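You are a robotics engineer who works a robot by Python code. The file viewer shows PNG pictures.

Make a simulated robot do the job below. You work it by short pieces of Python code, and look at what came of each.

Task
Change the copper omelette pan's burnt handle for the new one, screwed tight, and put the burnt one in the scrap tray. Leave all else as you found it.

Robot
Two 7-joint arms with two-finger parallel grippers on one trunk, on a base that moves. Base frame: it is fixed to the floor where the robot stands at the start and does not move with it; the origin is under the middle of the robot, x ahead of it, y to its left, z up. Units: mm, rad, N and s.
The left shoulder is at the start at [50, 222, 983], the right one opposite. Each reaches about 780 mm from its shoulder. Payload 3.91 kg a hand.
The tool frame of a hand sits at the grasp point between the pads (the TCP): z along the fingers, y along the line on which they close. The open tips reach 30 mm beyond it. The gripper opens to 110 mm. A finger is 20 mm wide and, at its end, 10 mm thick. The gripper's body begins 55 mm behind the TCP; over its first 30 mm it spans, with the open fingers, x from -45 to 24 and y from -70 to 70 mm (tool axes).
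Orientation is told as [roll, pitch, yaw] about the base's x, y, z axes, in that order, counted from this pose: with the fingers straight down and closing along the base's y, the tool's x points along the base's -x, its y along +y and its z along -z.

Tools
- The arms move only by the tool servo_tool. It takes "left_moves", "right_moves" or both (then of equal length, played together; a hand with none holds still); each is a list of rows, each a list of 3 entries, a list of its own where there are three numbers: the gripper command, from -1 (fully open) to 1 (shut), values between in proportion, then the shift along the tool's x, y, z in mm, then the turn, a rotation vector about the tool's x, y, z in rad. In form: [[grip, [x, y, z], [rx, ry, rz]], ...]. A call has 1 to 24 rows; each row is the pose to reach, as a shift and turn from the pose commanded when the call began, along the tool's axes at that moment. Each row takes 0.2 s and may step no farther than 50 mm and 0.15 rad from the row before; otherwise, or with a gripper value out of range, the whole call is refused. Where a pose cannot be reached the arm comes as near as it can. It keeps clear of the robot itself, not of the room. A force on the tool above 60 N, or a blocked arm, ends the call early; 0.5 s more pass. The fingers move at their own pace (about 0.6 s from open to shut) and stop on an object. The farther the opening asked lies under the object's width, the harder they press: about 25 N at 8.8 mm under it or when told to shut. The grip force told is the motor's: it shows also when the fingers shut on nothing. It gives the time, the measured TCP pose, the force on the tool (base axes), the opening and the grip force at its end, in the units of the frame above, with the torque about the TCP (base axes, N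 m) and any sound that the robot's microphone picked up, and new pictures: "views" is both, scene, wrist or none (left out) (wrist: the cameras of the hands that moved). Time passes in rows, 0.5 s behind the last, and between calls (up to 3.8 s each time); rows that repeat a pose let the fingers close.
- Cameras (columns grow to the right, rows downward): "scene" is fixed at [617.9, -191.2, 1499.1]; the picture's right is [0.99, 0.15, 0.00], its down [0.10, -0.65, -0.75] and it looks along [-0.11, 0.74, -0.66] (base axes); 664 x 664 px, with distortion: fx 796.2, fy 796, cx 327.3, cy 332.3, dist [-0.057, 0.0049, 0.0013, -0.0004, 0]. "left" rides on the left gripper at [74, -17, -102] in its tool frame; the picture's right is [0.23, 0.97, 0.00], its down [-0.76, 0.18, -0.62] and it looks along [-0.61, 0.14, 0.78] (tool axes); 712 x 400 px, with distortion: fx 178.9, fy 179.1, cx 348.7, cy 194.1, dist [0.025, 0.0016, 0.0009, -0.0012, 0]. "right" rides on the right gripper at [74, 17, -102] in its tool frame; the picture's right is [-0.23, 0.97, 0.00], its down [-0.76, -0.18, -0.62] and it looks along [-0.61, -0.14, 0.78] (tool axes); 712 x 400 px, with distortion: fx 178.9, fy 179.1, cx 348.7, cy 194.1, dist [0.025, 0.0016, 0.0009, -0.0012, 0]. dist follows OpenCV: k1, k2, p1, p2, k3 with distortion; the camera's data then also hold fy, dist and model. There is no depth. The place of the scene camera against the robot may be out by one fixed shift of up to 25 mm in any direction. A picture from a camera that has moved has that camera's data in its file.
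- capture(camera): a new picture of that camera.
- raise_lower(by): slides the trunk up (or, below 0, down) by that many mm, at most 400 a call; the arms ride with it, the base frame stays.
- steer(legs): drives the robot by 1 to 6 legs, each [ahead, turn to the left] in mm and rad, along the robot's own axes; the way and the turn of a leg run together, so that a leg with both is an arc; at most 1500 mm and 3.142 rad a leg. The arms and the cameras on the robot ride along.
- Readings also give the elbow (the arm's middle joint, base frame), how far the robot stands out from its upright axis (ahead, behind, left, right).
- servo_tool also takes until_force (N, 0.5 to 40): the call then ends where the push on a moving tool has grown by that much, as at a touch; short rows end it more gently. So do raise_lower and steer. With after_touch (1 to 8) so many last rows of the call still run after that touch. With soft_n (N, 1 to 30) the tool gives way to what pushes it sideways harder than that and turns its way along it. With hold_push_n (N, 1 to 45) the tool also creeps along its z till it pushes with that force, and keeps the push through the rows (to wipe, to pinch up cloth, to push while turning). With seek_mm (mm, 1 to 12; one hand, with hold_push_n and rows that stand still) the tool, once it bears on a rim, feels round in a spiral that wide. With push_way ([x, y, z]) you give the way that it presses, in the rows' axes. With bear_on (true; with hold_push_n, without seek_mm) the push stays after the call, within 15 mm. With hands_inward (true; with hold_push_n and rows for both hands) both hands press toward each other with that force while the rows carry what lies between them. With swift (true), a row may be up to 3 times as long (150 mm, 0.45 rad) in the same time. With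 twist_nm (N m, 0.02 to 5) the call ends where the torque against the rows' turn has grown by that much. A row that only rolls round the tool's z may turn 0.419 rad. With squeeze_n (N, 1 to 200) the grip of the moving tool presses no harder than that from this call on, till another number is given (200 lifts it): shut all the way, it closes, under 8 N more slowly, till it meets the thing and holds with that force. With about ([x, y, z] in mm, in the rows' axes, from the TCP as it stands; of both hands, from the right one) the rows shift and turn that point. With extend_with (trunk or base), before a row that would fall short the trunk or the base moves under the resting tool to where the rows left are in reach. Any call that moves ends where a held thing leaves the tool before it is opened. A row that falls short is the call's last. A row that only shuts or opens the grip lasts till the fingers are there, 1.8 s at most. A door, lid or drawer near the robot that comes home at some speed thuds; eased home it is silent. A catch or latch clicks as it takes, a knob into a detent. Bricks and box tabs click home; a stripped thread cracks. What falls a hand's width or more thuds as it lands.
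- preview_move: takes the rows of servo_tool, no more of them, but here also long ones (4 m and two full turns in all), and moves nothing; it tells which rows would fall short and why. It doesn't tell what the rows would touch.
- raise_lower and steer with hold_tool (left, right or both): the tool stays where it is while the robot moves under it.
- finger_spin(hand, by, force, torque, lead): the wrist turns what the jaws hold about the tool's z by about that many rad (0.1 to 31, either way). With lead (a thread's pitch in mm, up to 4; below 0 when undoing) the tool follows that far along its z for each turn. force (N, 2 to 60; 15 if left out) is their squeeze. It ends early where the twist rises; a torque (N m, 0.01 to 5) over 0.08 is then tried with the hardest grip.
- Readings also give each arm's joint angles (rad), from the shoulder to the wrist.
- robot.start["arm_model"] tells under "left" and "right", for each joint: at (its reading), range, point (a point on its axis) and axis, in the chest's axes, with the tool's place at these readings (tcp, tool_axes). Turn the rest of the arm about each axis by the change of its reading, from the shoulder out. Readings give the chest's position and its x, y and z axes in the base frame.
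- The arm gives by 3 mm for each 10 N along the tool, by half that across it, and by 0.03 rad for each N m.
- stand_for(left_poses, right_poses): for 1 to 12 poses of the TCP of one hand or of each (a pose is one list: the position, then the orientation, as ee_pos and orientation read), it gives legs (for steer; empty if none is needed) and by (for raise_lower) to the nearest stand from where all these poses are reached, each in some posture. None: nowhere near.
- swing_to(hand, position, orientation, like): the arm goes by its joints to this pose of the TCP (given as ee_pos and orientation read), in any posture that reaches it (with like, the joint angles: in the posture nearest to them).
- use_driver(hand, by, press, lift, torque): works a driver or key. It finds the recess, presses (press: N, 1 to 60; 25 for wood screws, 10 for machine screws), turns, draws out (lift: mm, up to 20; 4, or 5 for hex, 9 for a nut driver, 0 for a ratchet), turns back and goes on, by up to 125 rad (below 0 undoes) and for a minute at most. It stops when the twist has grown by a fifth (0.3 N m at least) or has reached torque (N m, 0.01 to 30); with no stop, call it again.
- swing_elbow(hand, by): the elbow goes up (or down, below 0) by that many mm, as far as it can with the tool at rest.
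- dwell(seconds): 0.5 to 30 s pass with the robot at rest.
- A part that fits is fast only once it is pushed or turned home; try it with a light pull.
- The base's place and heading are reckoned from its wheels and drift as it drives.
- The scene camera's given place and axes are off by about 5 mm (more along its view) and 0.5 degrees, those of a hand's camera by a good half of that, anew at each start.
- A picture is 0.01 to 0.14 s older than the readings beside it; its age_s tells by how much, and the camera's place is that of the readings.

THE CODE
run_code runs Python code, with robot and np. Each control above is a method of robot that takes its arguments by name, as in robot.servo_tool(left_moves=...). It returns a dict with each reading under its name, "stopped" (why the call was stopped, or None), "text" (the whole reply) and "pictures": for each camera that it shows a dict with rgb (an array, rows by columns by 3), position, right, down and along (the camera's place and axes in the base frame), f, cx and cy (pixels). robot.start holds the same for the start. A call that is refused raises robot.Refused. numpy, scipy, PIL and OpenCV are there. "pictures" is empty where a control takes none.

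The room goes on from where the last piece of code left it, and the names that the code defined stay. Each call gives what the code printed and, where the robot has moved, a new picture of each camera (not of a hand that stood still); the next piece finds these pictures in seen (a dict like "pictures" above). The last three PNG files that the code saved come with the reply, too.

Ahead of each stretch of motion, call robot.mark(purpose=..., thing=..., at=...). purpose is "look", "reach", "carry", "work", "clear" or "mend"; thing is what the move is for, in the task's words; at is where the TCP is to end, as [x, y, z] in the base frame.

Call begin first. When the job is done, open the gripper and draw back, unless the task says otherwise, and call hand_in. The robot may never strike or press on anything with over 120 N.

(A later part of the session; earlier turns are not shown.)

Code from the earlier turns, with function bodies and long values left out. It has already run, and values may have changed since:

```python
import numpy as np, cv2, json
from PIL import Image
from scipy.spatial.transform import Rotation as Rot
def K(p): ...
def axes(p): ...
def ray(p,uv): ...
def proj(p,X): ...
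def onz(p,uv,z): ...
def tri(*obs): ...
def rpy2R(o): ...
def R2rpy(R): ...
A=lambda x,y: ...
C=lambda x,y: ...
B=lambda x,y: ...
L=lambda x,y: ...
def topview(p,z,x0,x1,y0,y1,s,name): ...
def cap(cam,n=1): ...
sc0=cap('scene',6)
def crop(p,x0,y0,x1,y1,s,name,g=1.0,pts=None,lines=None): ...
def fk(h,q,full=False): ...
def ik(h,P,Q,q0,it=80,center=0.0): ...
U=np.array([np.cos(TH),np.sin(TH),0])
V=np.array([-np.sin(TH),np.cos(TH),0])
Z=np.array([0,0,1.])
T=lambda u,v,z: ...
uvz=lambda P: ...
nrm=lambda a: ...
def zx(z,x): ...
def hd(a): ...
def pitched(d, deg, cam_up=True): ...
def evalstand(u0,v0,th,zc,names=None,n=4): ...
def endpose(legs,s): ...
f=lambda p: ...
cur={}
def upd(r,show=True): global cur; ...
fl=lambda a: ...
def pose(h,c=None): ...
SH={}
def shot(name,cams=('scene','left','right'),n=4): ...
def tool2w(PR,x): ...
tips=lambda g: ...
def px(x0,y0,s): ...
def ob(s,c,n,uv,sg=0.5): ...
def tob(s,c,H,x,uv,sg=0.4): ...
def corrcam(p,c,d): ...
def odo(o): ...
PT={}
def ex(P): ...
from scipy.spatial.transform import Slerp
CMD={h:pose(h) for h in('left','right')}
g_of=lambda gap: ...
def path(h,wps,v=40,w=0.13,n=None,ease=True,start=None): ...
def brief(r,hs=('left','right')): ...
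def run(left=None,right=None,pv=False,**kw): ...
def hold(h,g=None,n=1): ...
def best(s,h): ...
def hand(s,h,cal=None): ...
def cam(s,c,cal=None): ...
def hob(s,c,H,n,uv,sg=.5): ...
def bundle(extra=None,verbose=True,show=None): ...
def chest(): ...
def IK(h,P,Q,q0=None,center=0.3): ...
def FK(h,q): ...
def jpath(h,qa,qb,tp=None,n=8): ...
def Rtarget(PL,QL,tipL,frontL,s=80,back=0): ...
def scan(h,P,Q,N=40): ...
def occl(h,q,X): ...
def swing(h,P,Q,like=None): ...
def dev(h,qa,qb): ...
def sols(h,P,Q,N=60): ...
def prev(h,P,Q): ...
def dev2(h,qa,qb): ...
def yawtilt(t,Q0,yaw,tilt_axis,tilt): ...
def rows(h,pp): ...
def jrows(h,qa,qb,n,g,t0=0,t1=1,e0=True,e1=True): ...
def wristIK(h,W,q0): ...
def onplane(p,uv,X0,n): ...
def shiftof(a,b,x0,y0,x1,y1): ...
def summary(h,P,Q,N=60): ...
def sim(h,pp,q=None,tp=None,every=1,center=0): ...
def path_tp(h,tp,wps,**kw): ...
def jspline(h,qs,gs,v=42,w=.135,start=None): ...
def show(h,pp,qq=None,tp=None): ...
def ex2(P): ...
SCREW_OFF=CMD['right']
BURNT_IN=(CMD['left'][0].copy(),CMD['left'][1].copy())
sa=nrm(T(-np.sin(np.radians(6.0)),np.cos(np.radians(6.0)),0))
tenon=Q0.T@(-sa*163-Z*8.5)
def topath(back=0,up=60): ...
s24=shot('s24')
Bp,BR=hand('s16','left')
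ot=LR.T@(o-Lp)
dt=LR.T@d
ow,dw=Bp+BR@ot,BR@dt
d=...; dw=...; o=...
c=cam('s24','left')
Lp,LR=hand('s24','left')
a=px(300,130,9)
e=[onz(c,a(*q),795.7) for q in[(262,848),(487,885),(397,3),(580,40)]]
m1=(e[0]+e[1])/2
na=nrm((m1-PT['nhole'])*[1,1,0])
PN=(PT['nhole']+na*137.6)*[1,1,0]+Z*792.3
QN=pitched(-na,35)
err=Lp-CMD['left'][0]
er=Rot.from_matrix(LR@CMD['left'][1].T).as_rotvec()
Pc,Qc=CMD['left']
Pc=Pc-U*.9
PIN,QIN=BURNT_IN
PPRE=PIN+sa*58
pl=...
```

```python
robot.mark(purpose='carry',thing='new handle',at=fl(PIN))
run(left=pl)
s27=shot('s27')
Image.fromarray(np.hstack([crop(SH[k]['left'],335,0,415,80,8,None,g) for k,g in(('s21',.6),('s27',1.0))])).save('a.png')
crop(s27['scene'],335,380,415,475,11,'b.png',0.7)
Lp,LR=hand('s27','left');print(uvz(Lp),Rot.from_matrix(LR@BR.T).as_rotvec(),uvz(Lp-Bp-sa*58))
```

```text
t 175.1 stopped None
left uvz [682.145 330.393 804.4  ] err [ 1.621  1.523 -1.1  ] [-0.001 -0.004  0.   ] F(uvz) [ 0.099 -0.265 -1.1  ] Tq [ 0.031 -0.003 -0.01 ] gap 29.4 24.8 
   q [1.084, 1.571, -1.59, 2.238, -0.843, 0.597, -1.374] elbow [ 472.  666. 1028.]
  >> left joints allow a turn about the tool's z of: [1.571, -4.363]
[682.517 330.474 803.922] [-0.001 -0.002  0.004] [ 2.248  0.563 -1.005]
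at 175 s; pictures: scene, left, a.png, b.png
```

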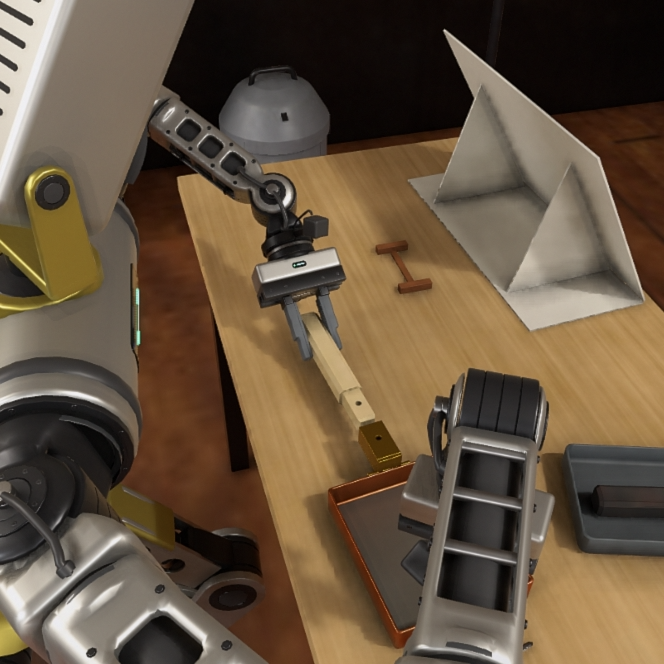

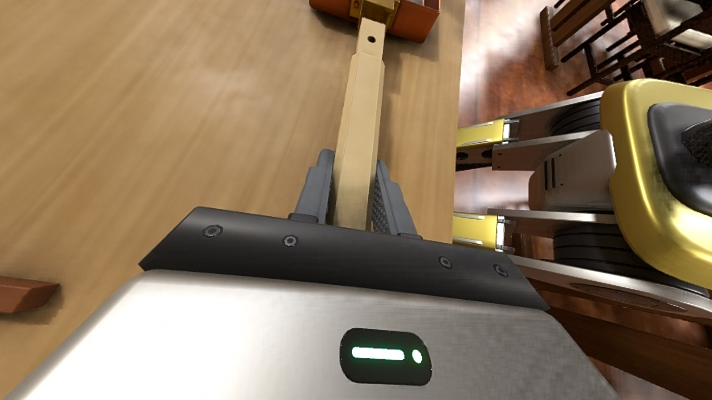

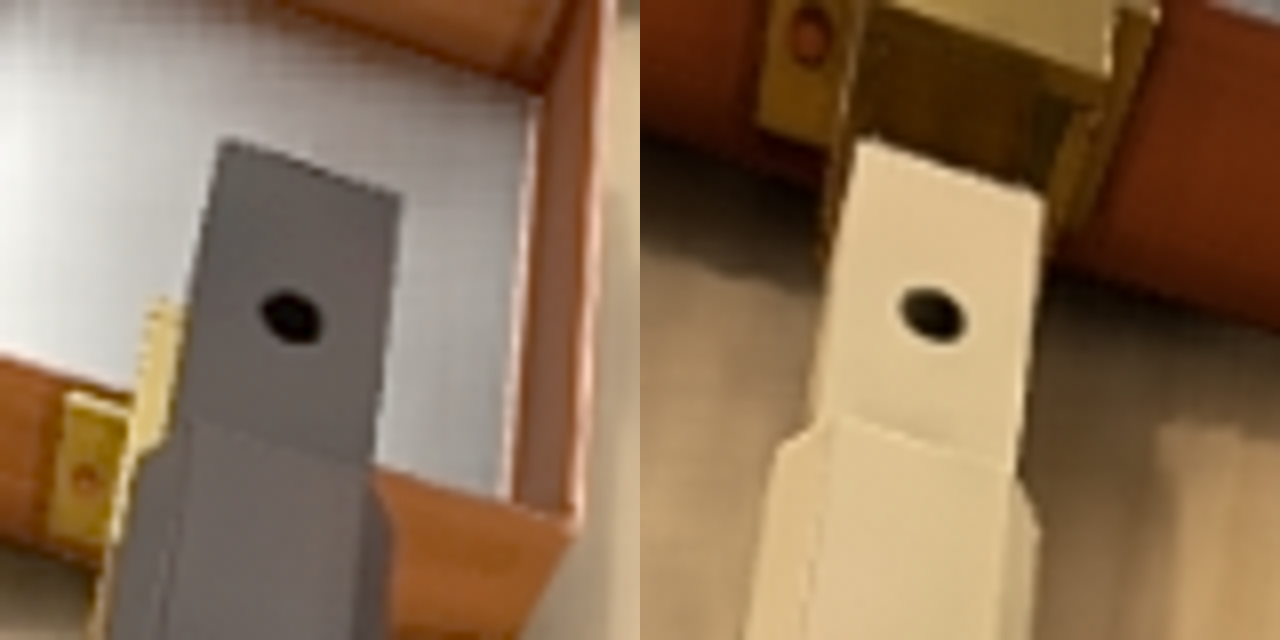

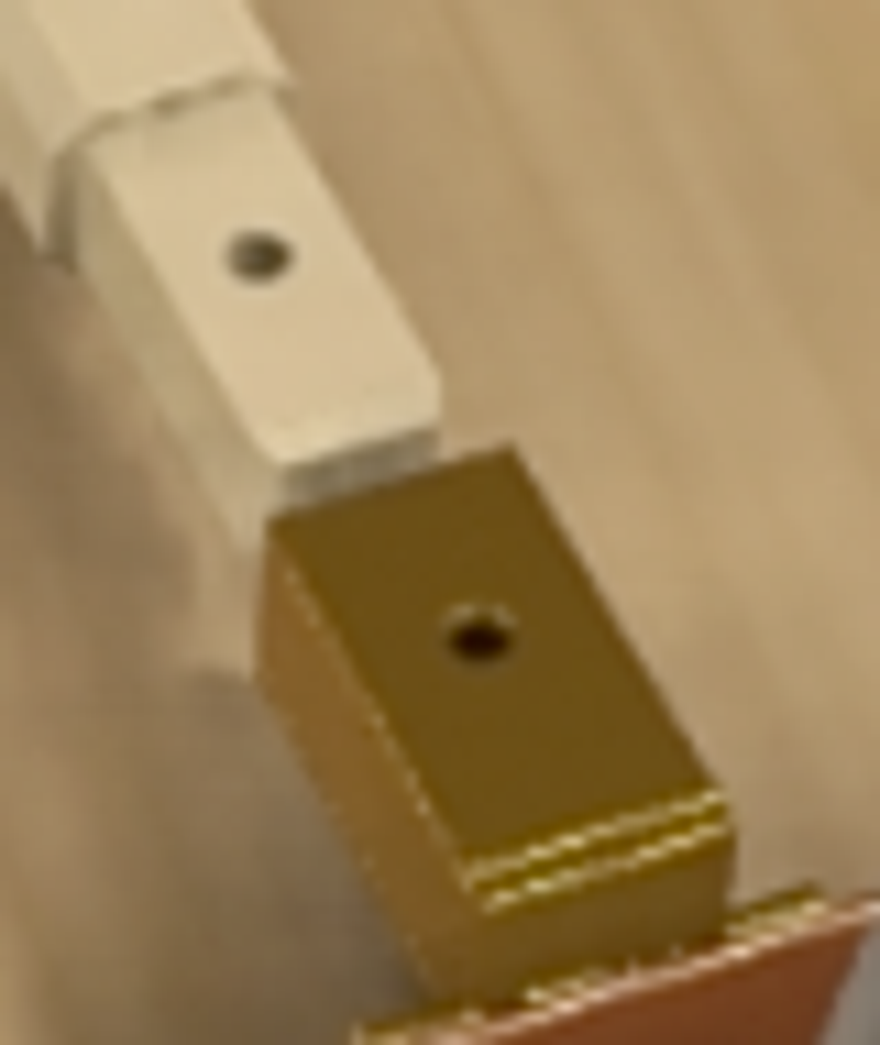

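```python
a=px(335,0,8);b=px(335,380,11)
ob('s27','left','h27',a(293,315),.3);ob('s27','scene','h27',b(259,256),.3)
ob('s27','left','sBL',a(467,78),.4)
ob('s27','scene','shole',b(479,634),.3);ob('s19','left','shole',px(335,0,8)(299,277),.3);ob('s19','right','shole',px(310,125,8)(1022-720,166),.4);ob('s20','left','shole',px(335,0,8)(315,199),.3)
for s_,uvs in(('s19',dict(sBR=(143,398),sBL=(413,472),sFR=(206,32),sFL=(445,116))),('s20',dict(sBR=(165,309),sBL=(420,391)))):
    for n,uv in uvs.items(): ob(s_,'left',n,px(335,0,8)(*uv),.4)
ob('s27','scene','sBL',b(268,520),.4);ob('s27','scene','sBR',b(513,443),.4)
bundle(ex2,show=['h27','shole','sBL','sBR','screw'])
d=PT['h27']-PT['shole'];pn=np.cross(sa,Z);print('along',d@sa,'side',d@pn,uvz(pn),'z',d[2])
Lp,LR=hand('s27','left');Bp,BR=hand('s19','left');print(uvz(Lp-Bp-sa*58),Rot.from_matrix(LR@BR.T).as_rotvec())
```

```text
{'scene': array([-7.535, 22.524, -5.815, -0.015, -0.006,  0.002]), 'left': array([-1.583, -0.34 ,  8.06 , -0.001, -0.004,  0.004]), 'right': array([ 0.971,  1.302,  1.404, -0.001, -0.   , -0.001]), 'fz': array([-0.619, -0.581])}
rms 0.7016436728381177
  big ('s1', 'right', 'sFR') [-1.052 -0.413]
  big ('s1', 'right', 'rFR') [0.105 1.431]
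  big ('s1', 'scene', 'L', array([  0., -63.,  29.])) [-0.352 -1.796]
  big ('s9', 'scene', 'R', array([-10. ,  16.5,  30. ])) [-1.805  0.594]
  big ('s16', 'right', 'R', array([10. , 15.4, 30. ])) [-1.249 -0.231]
  big ('s16', 'scene', 'R', array([-10. ,  15.4,  30. ])) [-1.126 -0.002]
h27 [696.392 195.523 805.603] +- [0.4 0.5 0.5]
sBL [684.768 156.491 809.351] +- [0.3 0.4 0.5]
sBR [712.786 159.735 809.459] +- [0.3 0.4 0.5]
screw [700.902 135.067 813.235] +- [0.4 0.4 0.6]
shole [701.075 136.047 809.651] +- [0.3 0.4 0.5]
along 59.63930981009993 side 1.5590073886276323 [ 0.995  0.105 -0.   ] z -4.0480579108051415
[ 1.332  0.842 -1.324] [-0.    -0.002  0.004]
at 175 s; pictures: none, as the robot has not moved
```

```python
P0_,Q0=CMD['left'];Q1=Rot.from_rotvec(Z*-.004).as_matrix()@Q0;P1=P0_-pn*1.1+Z*.9
pl=[(P1-sa*d_,Q1,1.) for d_ in(2,6,10,14,18,22)]
robot.mark(purpose='work',thing='new handle',at=fl(P1-sa*60))
r=run(left=pl,until_force=3)
s28=shot('s28')
print(shiftof(s27['scene'],s28['scene'],368,440,405,475))
a=crop(s28['left'],335,0,415,80,8,None,1.);b=crop(s28['scene'],335,390,415,470,8,None,0.7)
Image.fromarray(np.hstack([a,b])).save('a.png')
```

```text
t 176.6 stopped None
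left uvz [682.117 307.973 804.6  ] err [ 0.676  0.623 -1.8  ] [-0.002 -0.005 -0.003] F(uvz) [-0.099  0.265 -1.3  ] Tq [0.053 0.02  0.1  ] gap 29.4 24.2 
   q [1.086, 1.511, -1.58, 2.262, -0.942, 0.557, -1.25] elbow [ 485.  662. 1020.]
  >> left joints allow a turn about the tool's z of: [1.745, -4.189]
(array([-0.14,  0.06]), 0.988)
at 177 s; pictures: scene, left, a.png
```

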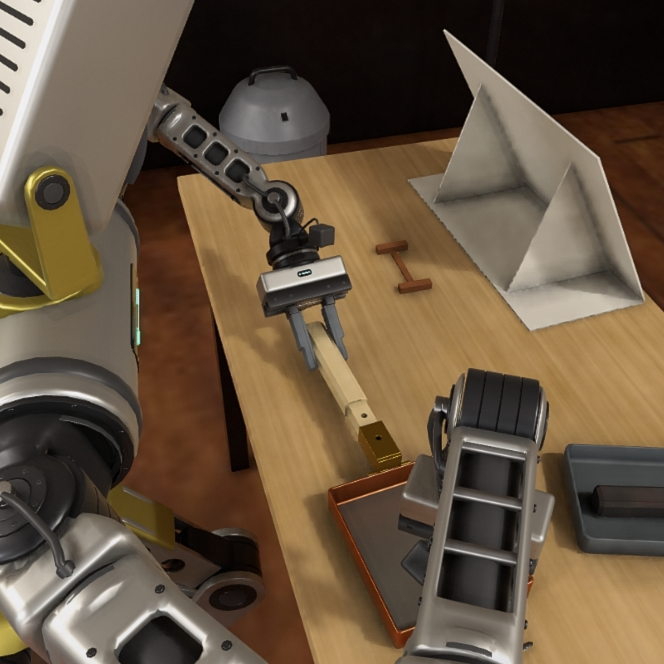

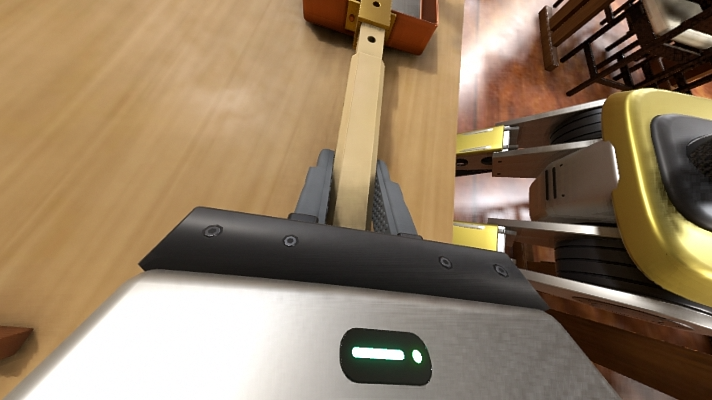

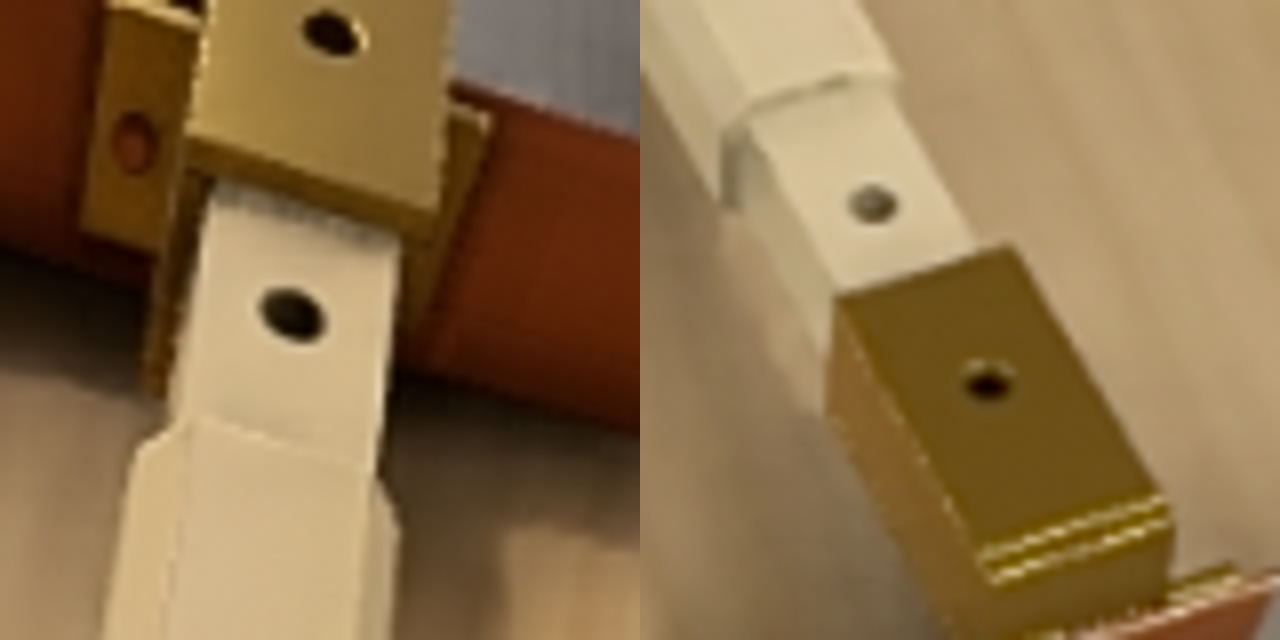

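```python
P2=CMD['left'][0]
pl=[(P2-sa*d_,Q1,1.) for d_ in(3,8,13,18,23,27.5,31.5,34.5,36.5,37.8,38.8)]
r=run(left=pl,until_force=2.5)
s29=shot('s29')
print(shiftof(s27['scene'],s29['scene'],368,440,405,475),shiftof(s27['scene'],s29['scene'],325,480,350,510))
Image.fromarray(np.hstack([crop(SH[k]['left'],345,0,405,70,11,None,g) for k,g in(('s19',.7),('s29',.8))])).save('a.png')
Image.fromarray(np.hstack([crop(p,350,400,410,470,11,None,.7) for p in(sc0,s29['scene'])])).save('b.png')
```

```text
t 179.1 stopped None
left uvz [686.259 271.11  804.5  ] err [ 0.037  2.227 -1.9  ] [-0.004 -0.004 -0.001] F(uvz) [ 1.64  0.46 -0.6 ] Tq [ 0.05  -0.012  0.15 ] gap 29.4 24.8 
   q [1.22, 1.393, -1.707, 2.293, -1.14, 0.469, -0.997] elbow [ 522.  651. 1010.]
  >> left joints allow a turn about the tool's z of: [1.92, -4.363]
(array([-0.16,  0.06]), 0.984) (array([-0.07,  0.07]), 0.998)
at 179 s; pictures: scene, left, a.png, b.png
```

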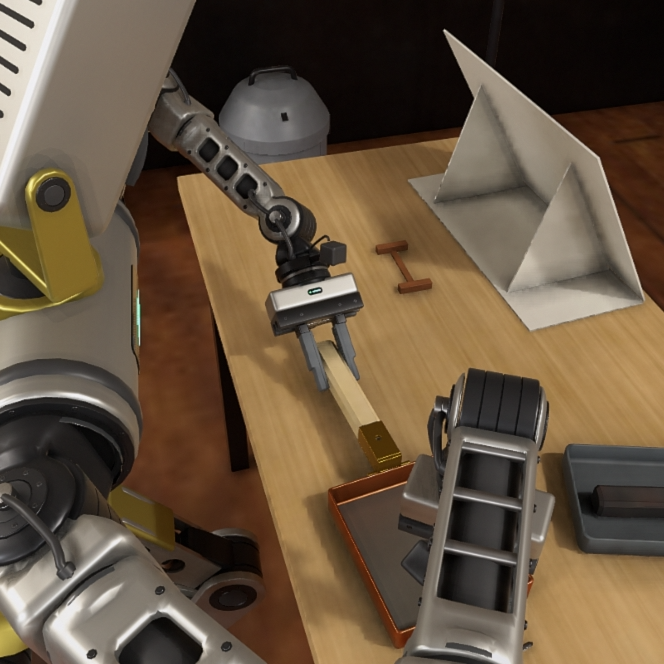

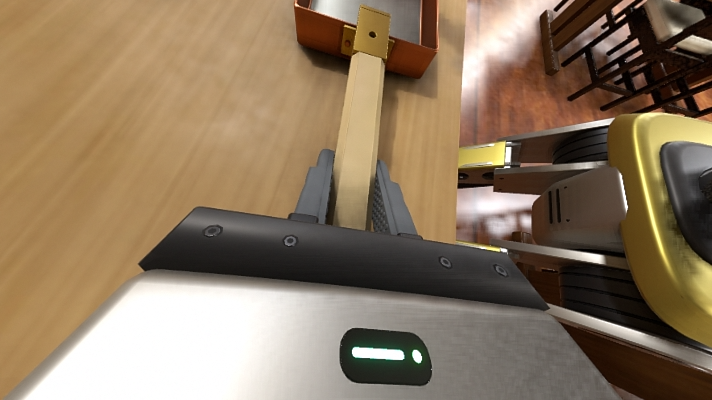

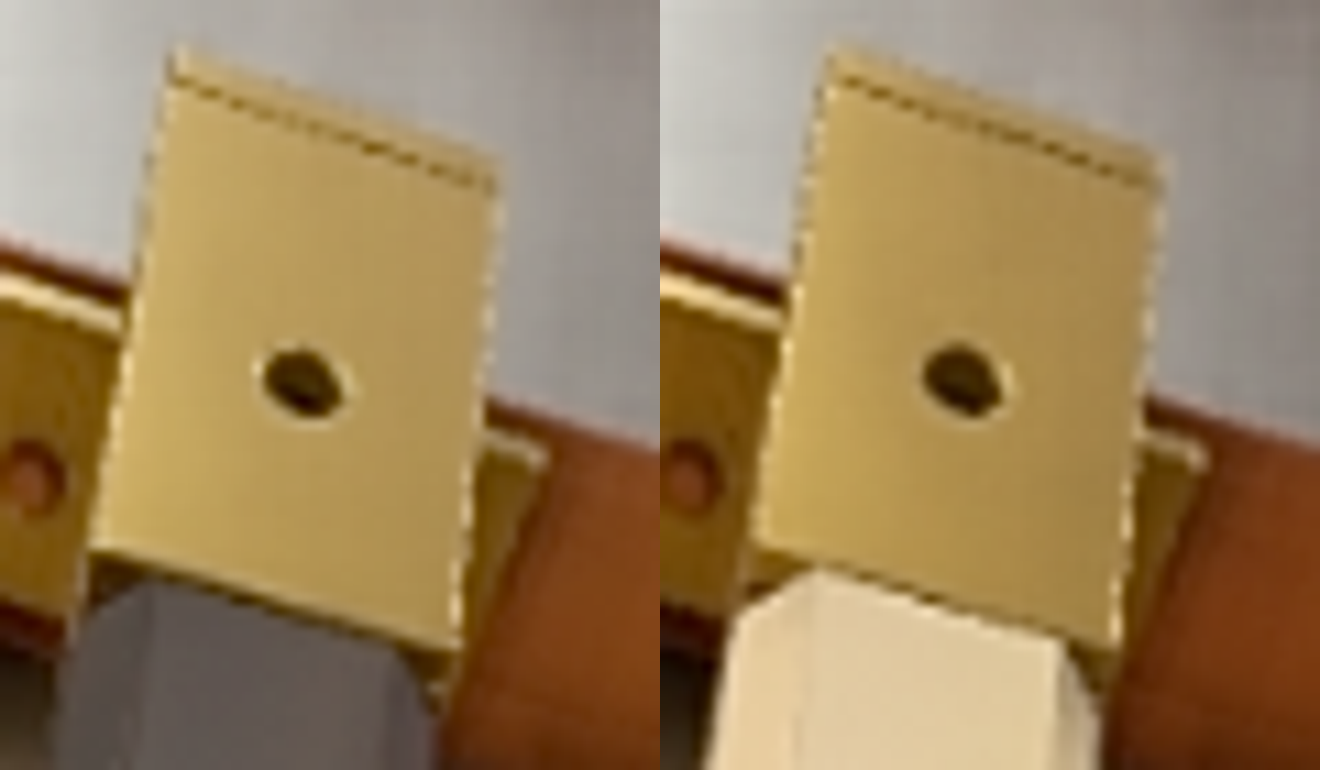

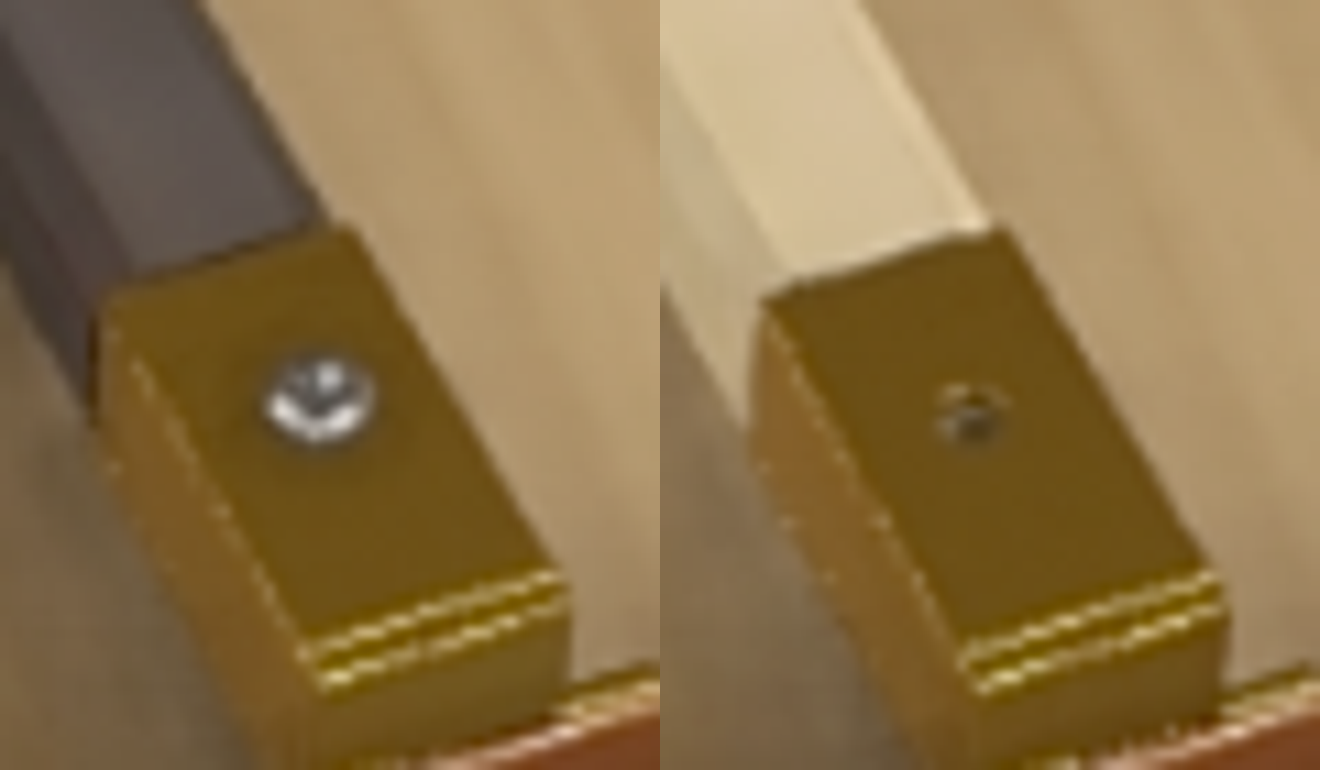

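```python
P2=CMD['left'][0]
PSH=SCREW_OFF[0]*[1,1,0]+Z*858;QSH=SCREW_OFF[1]
print(uvz(PSH),uvz(QSH[:,2]))
pr=path('right',[(PSH+Z*20-V*25,QSH,1.,36),(PSH,QSH,1.,14)])
pl=path('left',[(P2-sa*1.0+pn*.4,Q1,1.)],n=3)
robot.mark(purpose='carry',thing='screw',at=fl(PSH-Z*14))
run(left=pl,right=pr)
s30=shot('s30')
a=crop(s30['left'],345,0,405,60,11,None,.7);b=crop(s30['right'],320,130,380,190,11,None,0.7)
Image.fromarray(np.hstack([a,b])).save('a.png')
crop(s30['scene'],350,390,410,460,14,'b.png',0.7)
print(shiftof(sc0,s30['scene'],380,615,420,655))
```

```text
[700.664 136.407 858.   ] [-0.    -0.003 -1.   ]
t 181.2 stopped None
left uvz [685.757 268.811 804.2  ] err [-0.316  0.584 -2.2  ] [-0.003 -0.004 -0.004] F(uvz) [ 0.533  1.406 -0.4  ] Tq [0.031 0.019 0.1  ] gap 29.4 24.5 
   q [1.22, 1.389, -1.707, 2.293, -1.143, 0.468, -0.993] elbow [ 518.  652. 1007.]
right uvz [699.388 136.336 859.1  ] err [-1.131 -0.596  1.1  ] [-0.003  0.001 -0.004] F(uvz) [-0.579 -0.065 -0.7  ] Tq [ 0.004  0.009 -0.01 ] gap 10.2 14.4 
   q [1.744, 0.236, -1.696, 1.885, -1.435, 1.442, -2.506] elbow [ 669. -148. 1085.]
  >> left joints allow a turn about the tool's z of: [2.094, -4.363]
  >> right joints allow a turn about the tool's z of: [6.283, -0.349]
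(array([0.2 , 0.67]), 0.991)
at 181 s; pictures: scene, right, a.png, b.png
```

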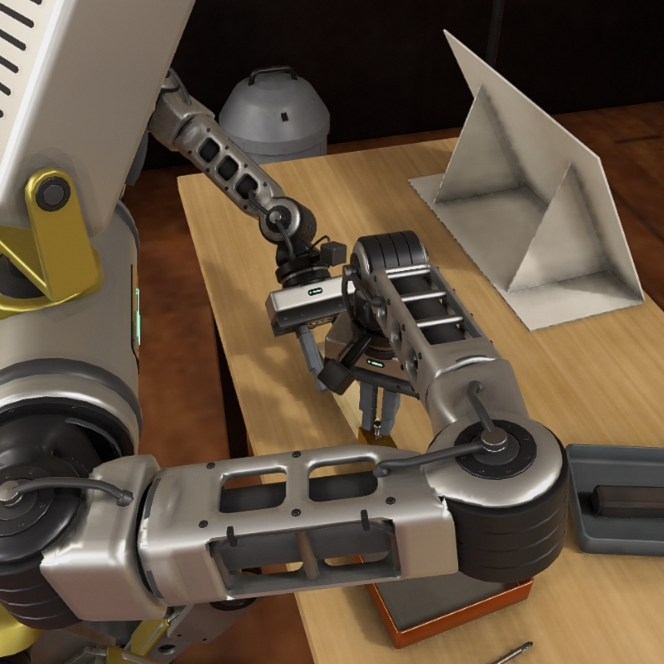

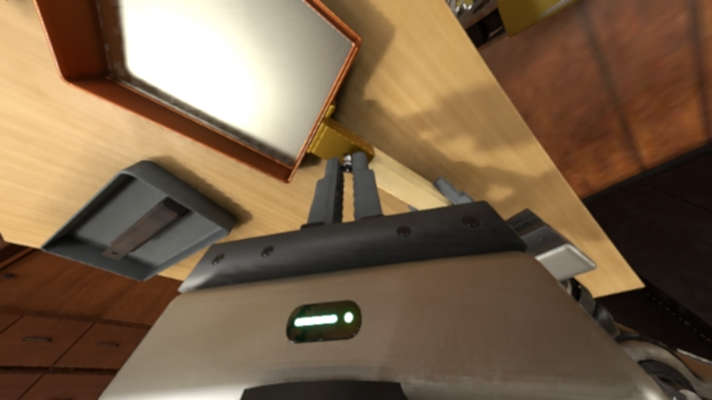

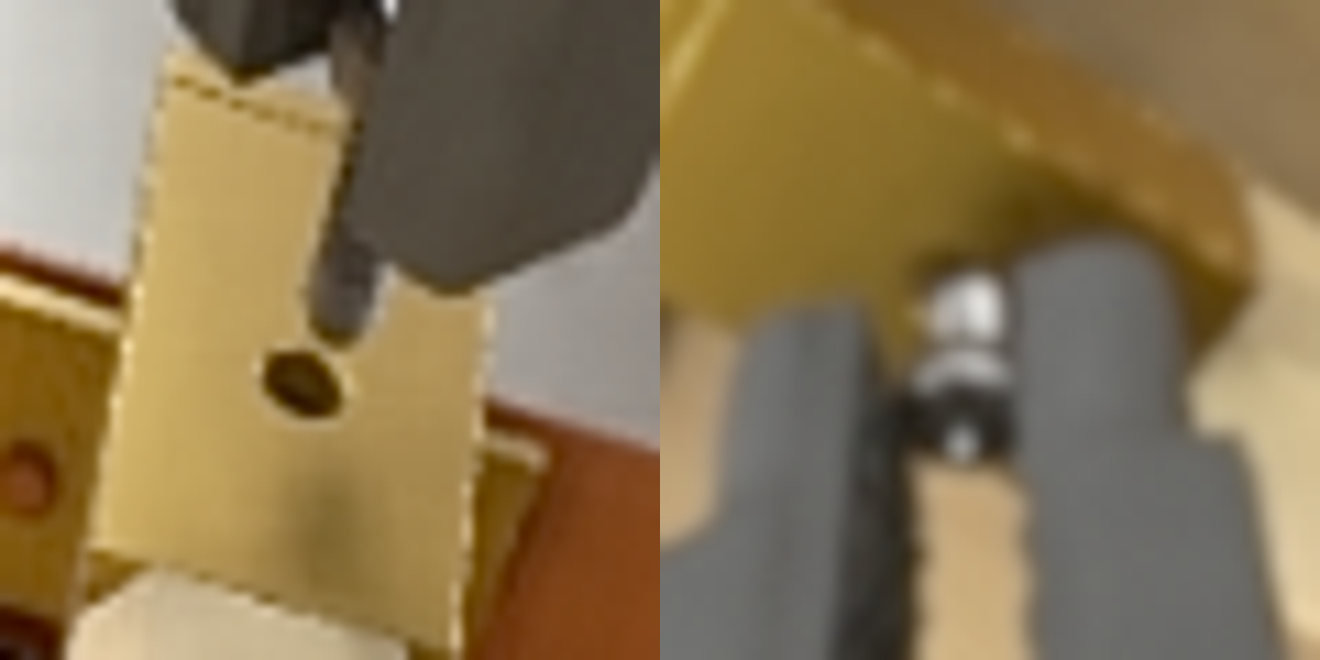

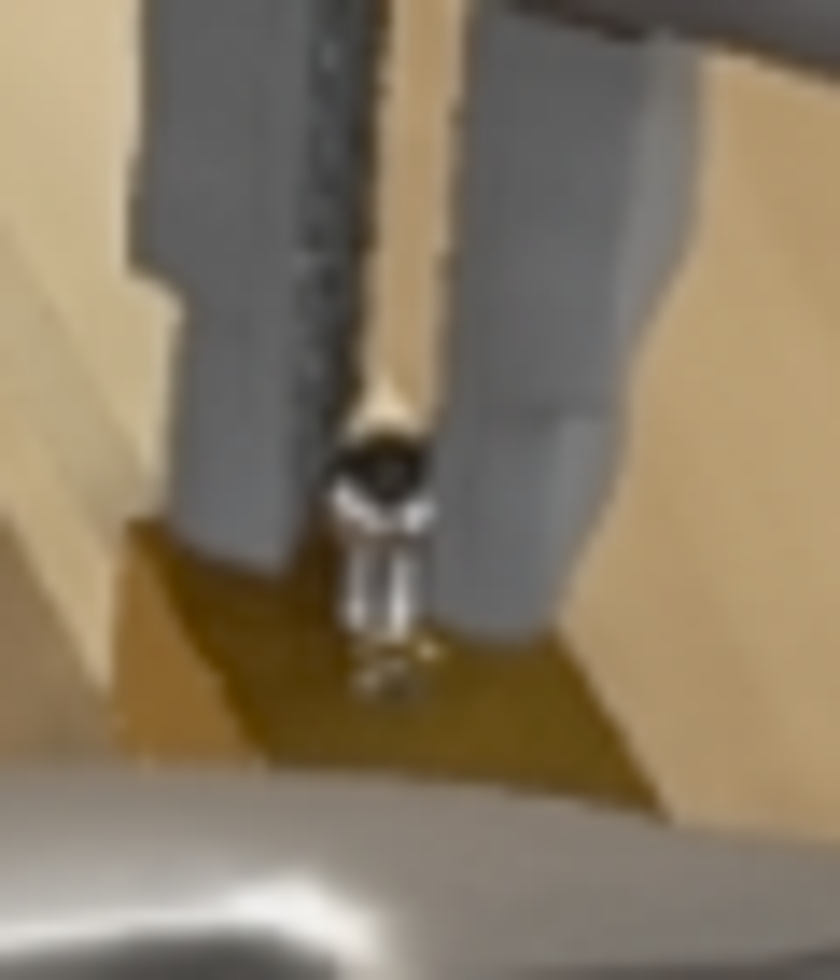

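```python
a=px(345,0,11);b=px(350,390,14);c=px(320,130,11)
cL,cS,cR=cam('s30','left'),cam('s30','scene'),cam('s30','right')
H_,e1=tri((cL,a(303,381)),(cS,b(388,672)));Tp,e2=tri((cL,a(342,322)),(cS,b(382,621)))
print(uvz(H_),e1,uvz(Tp),e2,uvz(Tp-H_))
Rp,RR=hand('s30','right');print('tip in tool',RR.T@(Tp-Rp),'hole in tool',RR.T@(H_-Rp),uvz(Rp))
ax=np.array([H_+Z*z for z in(0,3,6,10,15,20)])
A_=crop(s30['left'],355,10,390,45,20,None,.6,pts=proj(cL,ax));B_=crop(s30['scene'],360,412,395,447,20,None,.6,pts=proj(cS,ax))
Image.fromarray(np.hstack([A_,B_])).save('a.png')
crop(s30['right'],330,142,365,177,20,'b.png',.6,pts=proj(cR,ax))
```

```text
[699.909 135.321 810.238] [0.309 0.309] [698.871 136.373 815.363] [0.315 0.315] [-1.037  1.052  5.125]
tip in tool [ 0.579  0.378 43.028] hole in tool [ 0.739 -1.081 48.155] [699.607 136.789 858.387]
at 181 s; pictures: a.png, b.png
```

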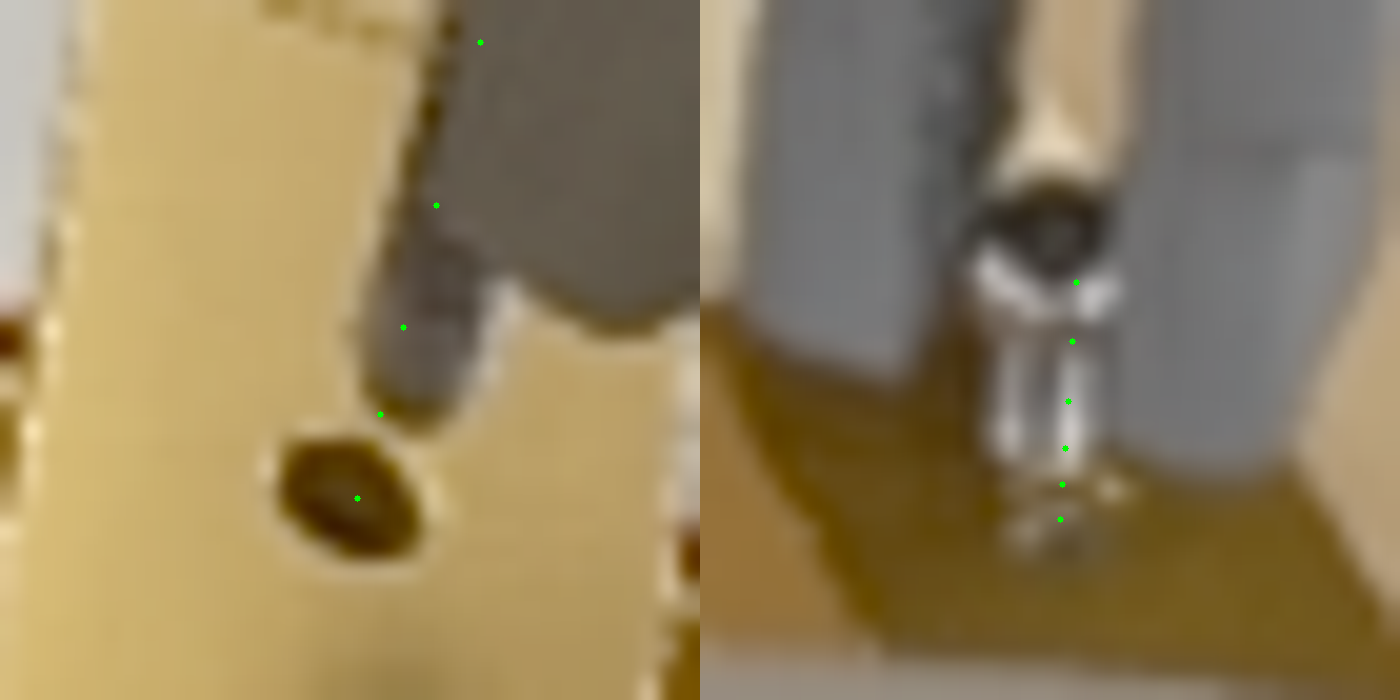

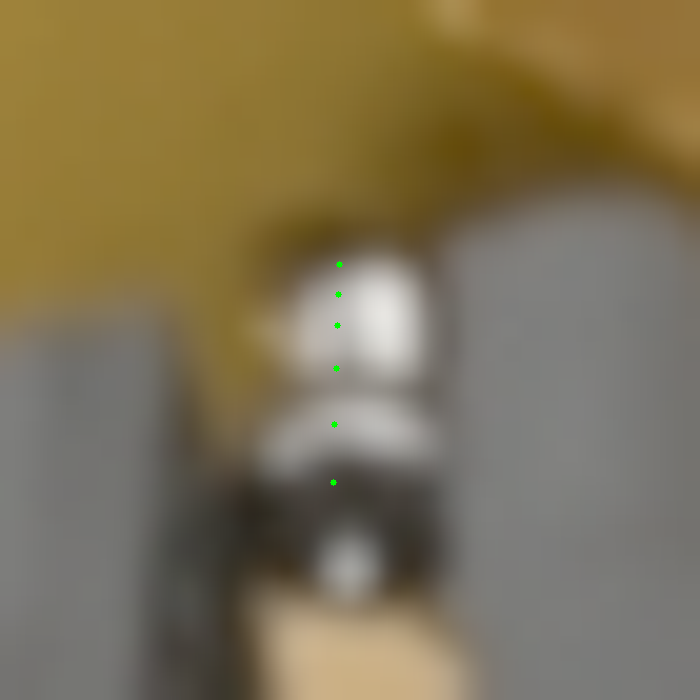

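```python
P0_,Q0=CMD['right'];P1=P0_+T(1.15,-1.15,0)
robot.mark(purpose='work',thing='screw',at=fl(P1-Z*13))
r=run(right=[(P1-Z*1.5,Q0,1.),(P1-Z*3,Q0,1.),(P1-Z*4,Q0,1.)],until_force=2.5)
s31=shot('s31',n=6)
cL,cS,cR=cam('s30','left'),cam('s30','scene'),cam('s31','right')
A_=crop(s31['left'],355,10,390,45,20,None,.6,pts=proj(cL,ax));B_=crop(s31['scene'],360,412,395,447,20,None,.6,pts=proj(cS,ax))
Image.fromarray(np.hstack([A_,B_])).save('a.png')
crop(s31['right'],330,142,365,177,20,'b.png',.6,pts=proj(cR,ax))
print(uvz(hand('s31','right')[0]))
```

```text
t 182.1 stopped None
right uvz [701.113 134.337 854.5  ] err [-0.255 -1.128  0.5  ] [-0.001  0.001 -0.004] F(uvz) [ 0.374  0.818 -0.2  ] Tq [-0.031 -0.019  0.02 ] gap 10.2 14.6 
   q [1.737, 0.241, -1.703, 1.883, -1.445, 1.436, -2.513] elbow [ 674. -149. 1081.]
  >> right joints allow a turn about the tool's z of: [6.283, -0.349]
[701.225 134.298 854.728]
at 182 s; pictures: scene, right, a.png, b.png
```

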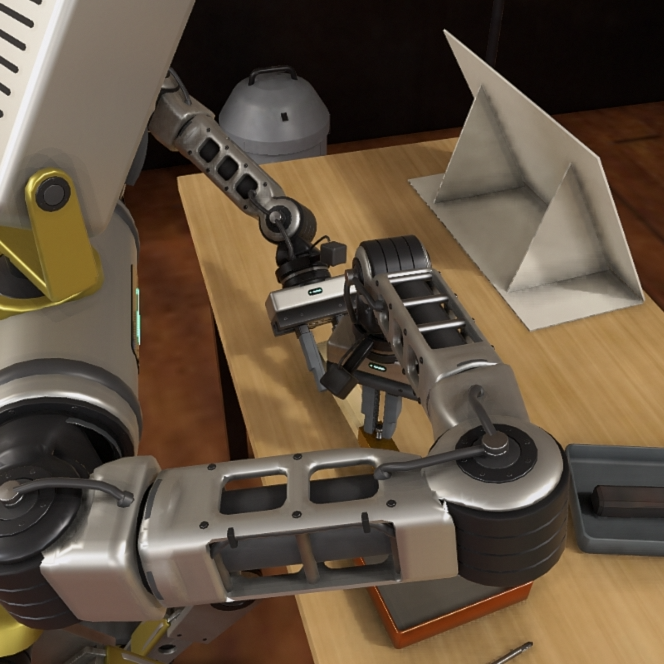

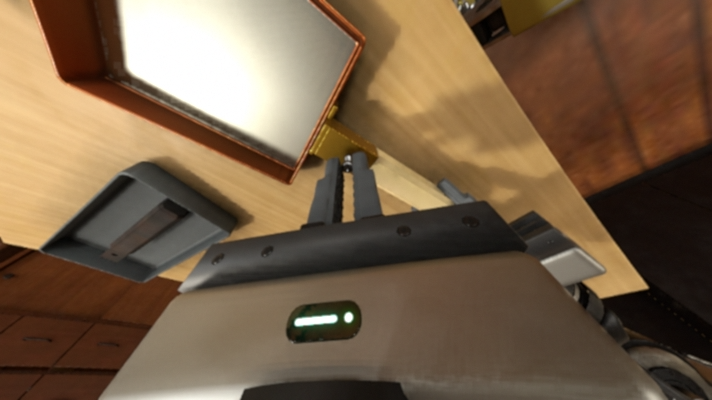

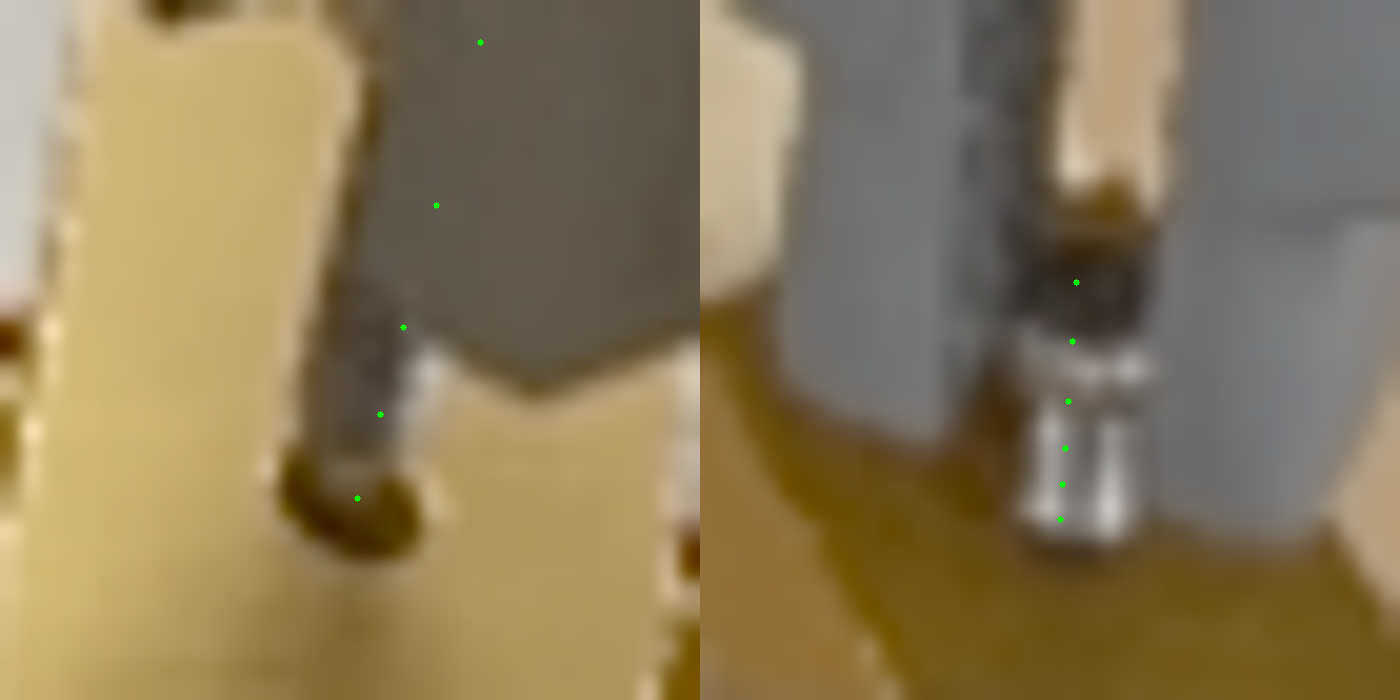

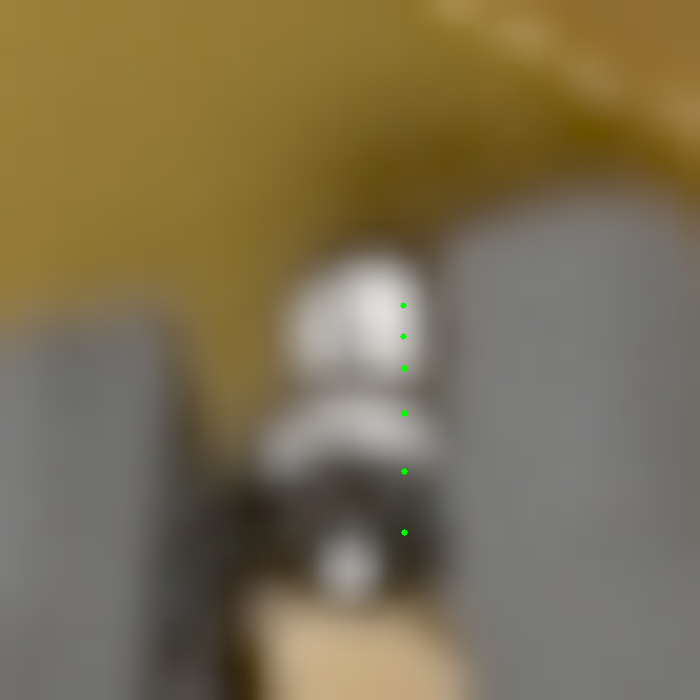

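```python
a=px(355,10,20);b=px(360,412,20)
Tp,e2=tri((cL,a(353,474)),(cS,b(380,518)));H2,e1=tri((cL,a(350,498)),(cS,b(360,520)));print(uvz(Tp-H2),e1,e2)
P0_,Q0=CMD['right'];P1=P0_+T(-.5,.45,0)
r=run(right=[(P1-Z*z,Q0,1.) for z in(.5,1.3,2.2,3.2,4.4,5.6,6.8,8,9,10,11)],until_force=2.5)
s32=shot('s32',n=6)
A_=crop(s32['left'],355,10,390,45,20,None,.6,pts=proj(cL,ax));B_=crop(s32['scene'],360,412,395,447,20,None,.6,pts=proj(cS,ax))
Image.fromarray(np.hstack([A_,B_])).save('a.png')
crop(s32['right'],330,142,365,177,20,'b.png',.6)
print(uvz(hand('s32','right')[0]))
```

```text
[ 0.529 -0.634  0.566] [0.125 0.125] [0.275 0.275]
t 185.0 stopped stopped in row 11 (right hand): the force on the tool changed by as much as was asked; the commanded pose now lies on the row's line, as far along as the tool got
right uvz [700.279 135.159 843.7  ] err [-0.713 -0.929  0.7  ] [-0.003  0.001 -0.004] F(uvz) [-0.018 -0.761 -0.7  ] Tq [-0.041  0.008 -0.02 ] gap 10.2 14.2 
   q [1.717, 0.237, -1.721, 1.885, -1.468, 1.421, -2.506] elbow [ 670. -150. 1078.]
  >> right joints allow a turn about the tool's z of: [6.283, -0.349]
  >> stopped in row 11 (right hand): the force on the tool changed by as much as was asked; the commanded pose now lies on the row's line, as far along as the tool got
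[700.181 134.969 843.753]
at 185 s; pictures: scene, right, a.png, b.png
```

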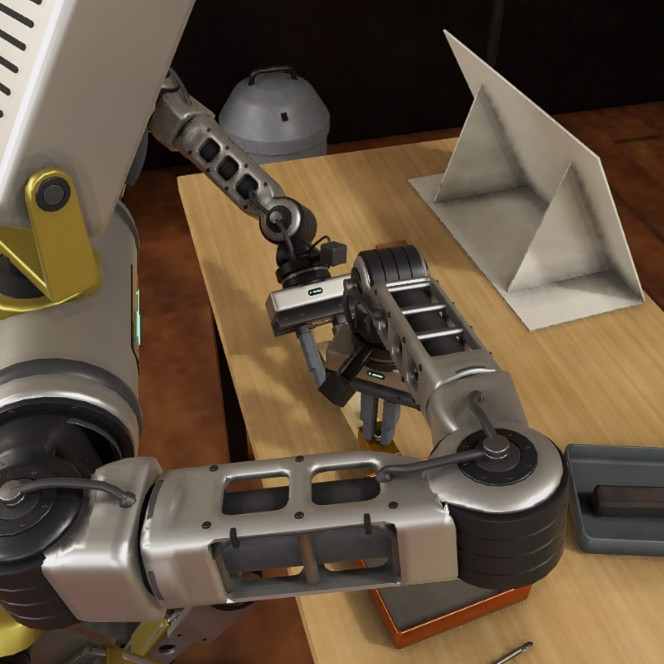

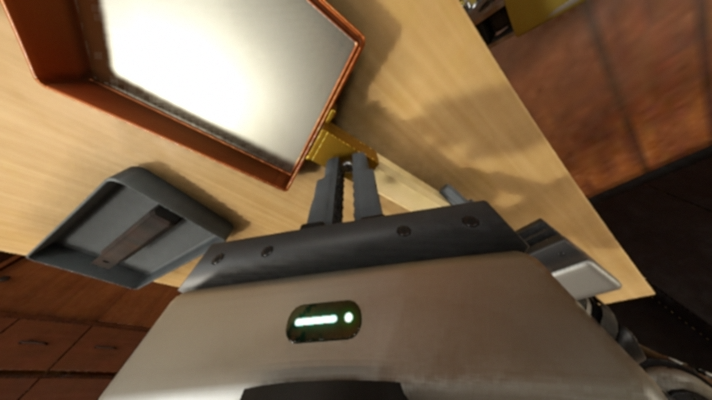

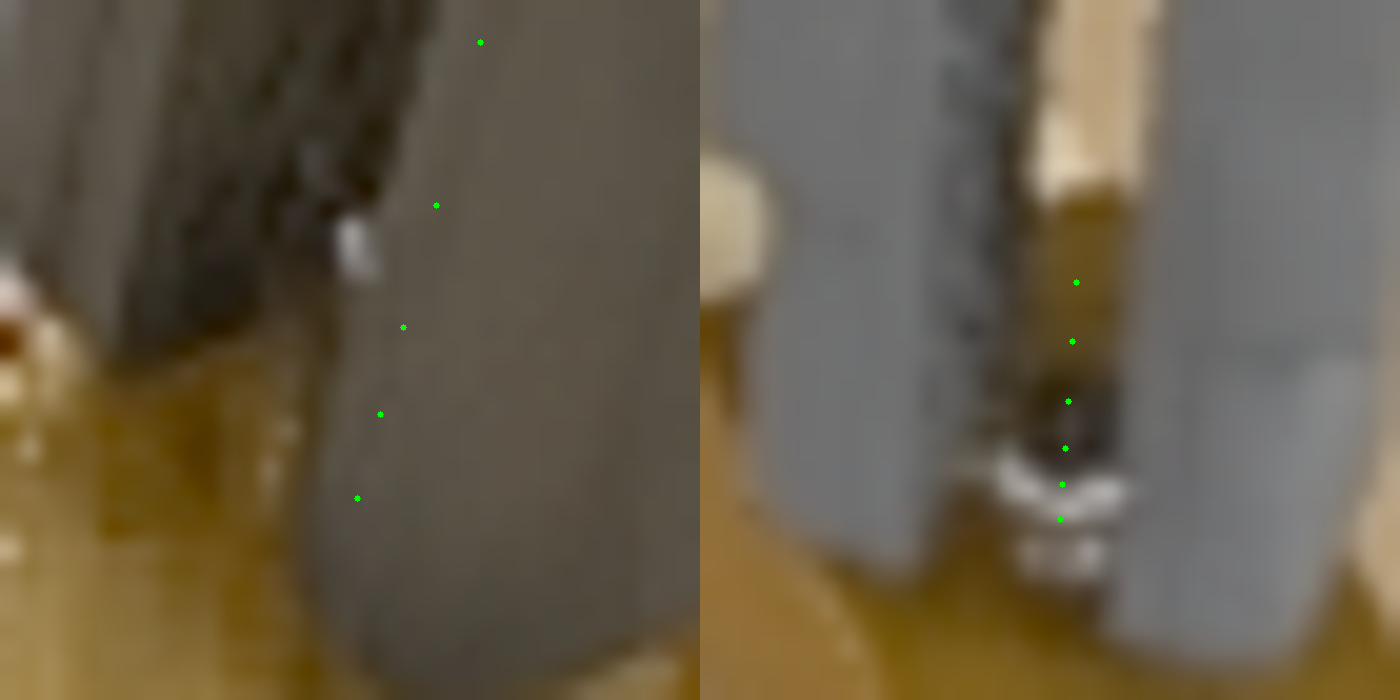

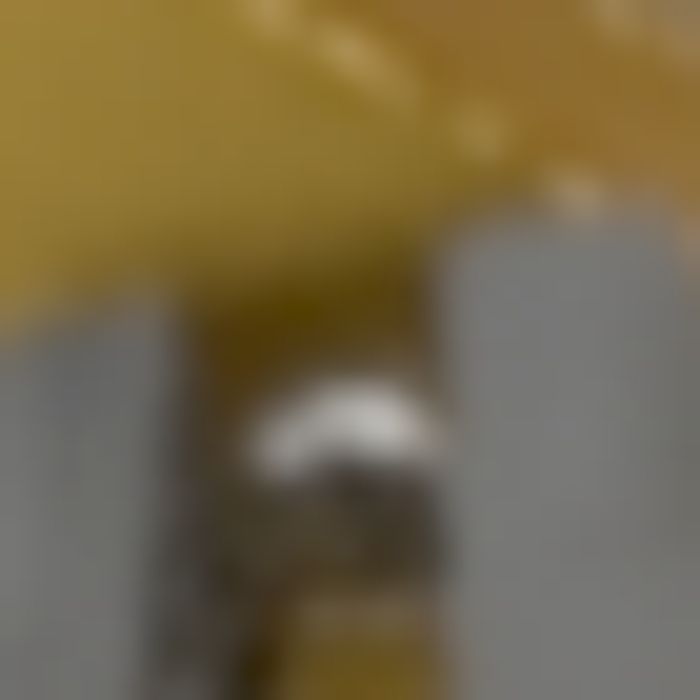

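```python
robot.mark(purpose='work',thing='screw',at=fl(CMD['right'][0]-Z*3.5))
r=upd(robot.finger_spin(hand='right',by=22,force=15,lead=1.0),False);brief(r)
s33=shot('s33',n=5)
a=crop(s33['left'],345,0,405,60,11,None,.7);b=crop(s33['right'],320,135,380,195,11,None,0.7)
Image.fromarray(np.hstack([a,b])).save('a.png')
crop(s33['scene'],350,400,410,470,14,'b.png',0.7)
```

```text
t 247.7 stopped None
left uvz [685.673 268.629 804.   ] err [-0.316  0.384 -2.4  ] [-0.003 -0.006 -0.004] F(uvz) [-0.216 -0.231 -0.4  ] Tq [-0.027 -0.01   0.03 ] gap 29.4 25.1 
   q [1.25, 1.391, -1.733, 2.293, -1.131, 0.469, -1.002] elbow [ 524.  651. 1006.]
right uvz [699.741 135.185 840.7  ] err [-0.5 -0.2 -3. ] [0.005 0.002 0.864] F(uvz) [0.018 0.761 3.8  ] Tq [-0.027  0.012  0.03 ] gap 17.5 0.1 
   q [1.524, 0.251, -1.532, 1.89, -1.607, 1.611, 2.923] elbow [ 670. -152. 1024.]
  >> fingers rolled: 21.118
  >> strokes: 9
at 248 s; pictures: scene, right, a.png, b.png
```

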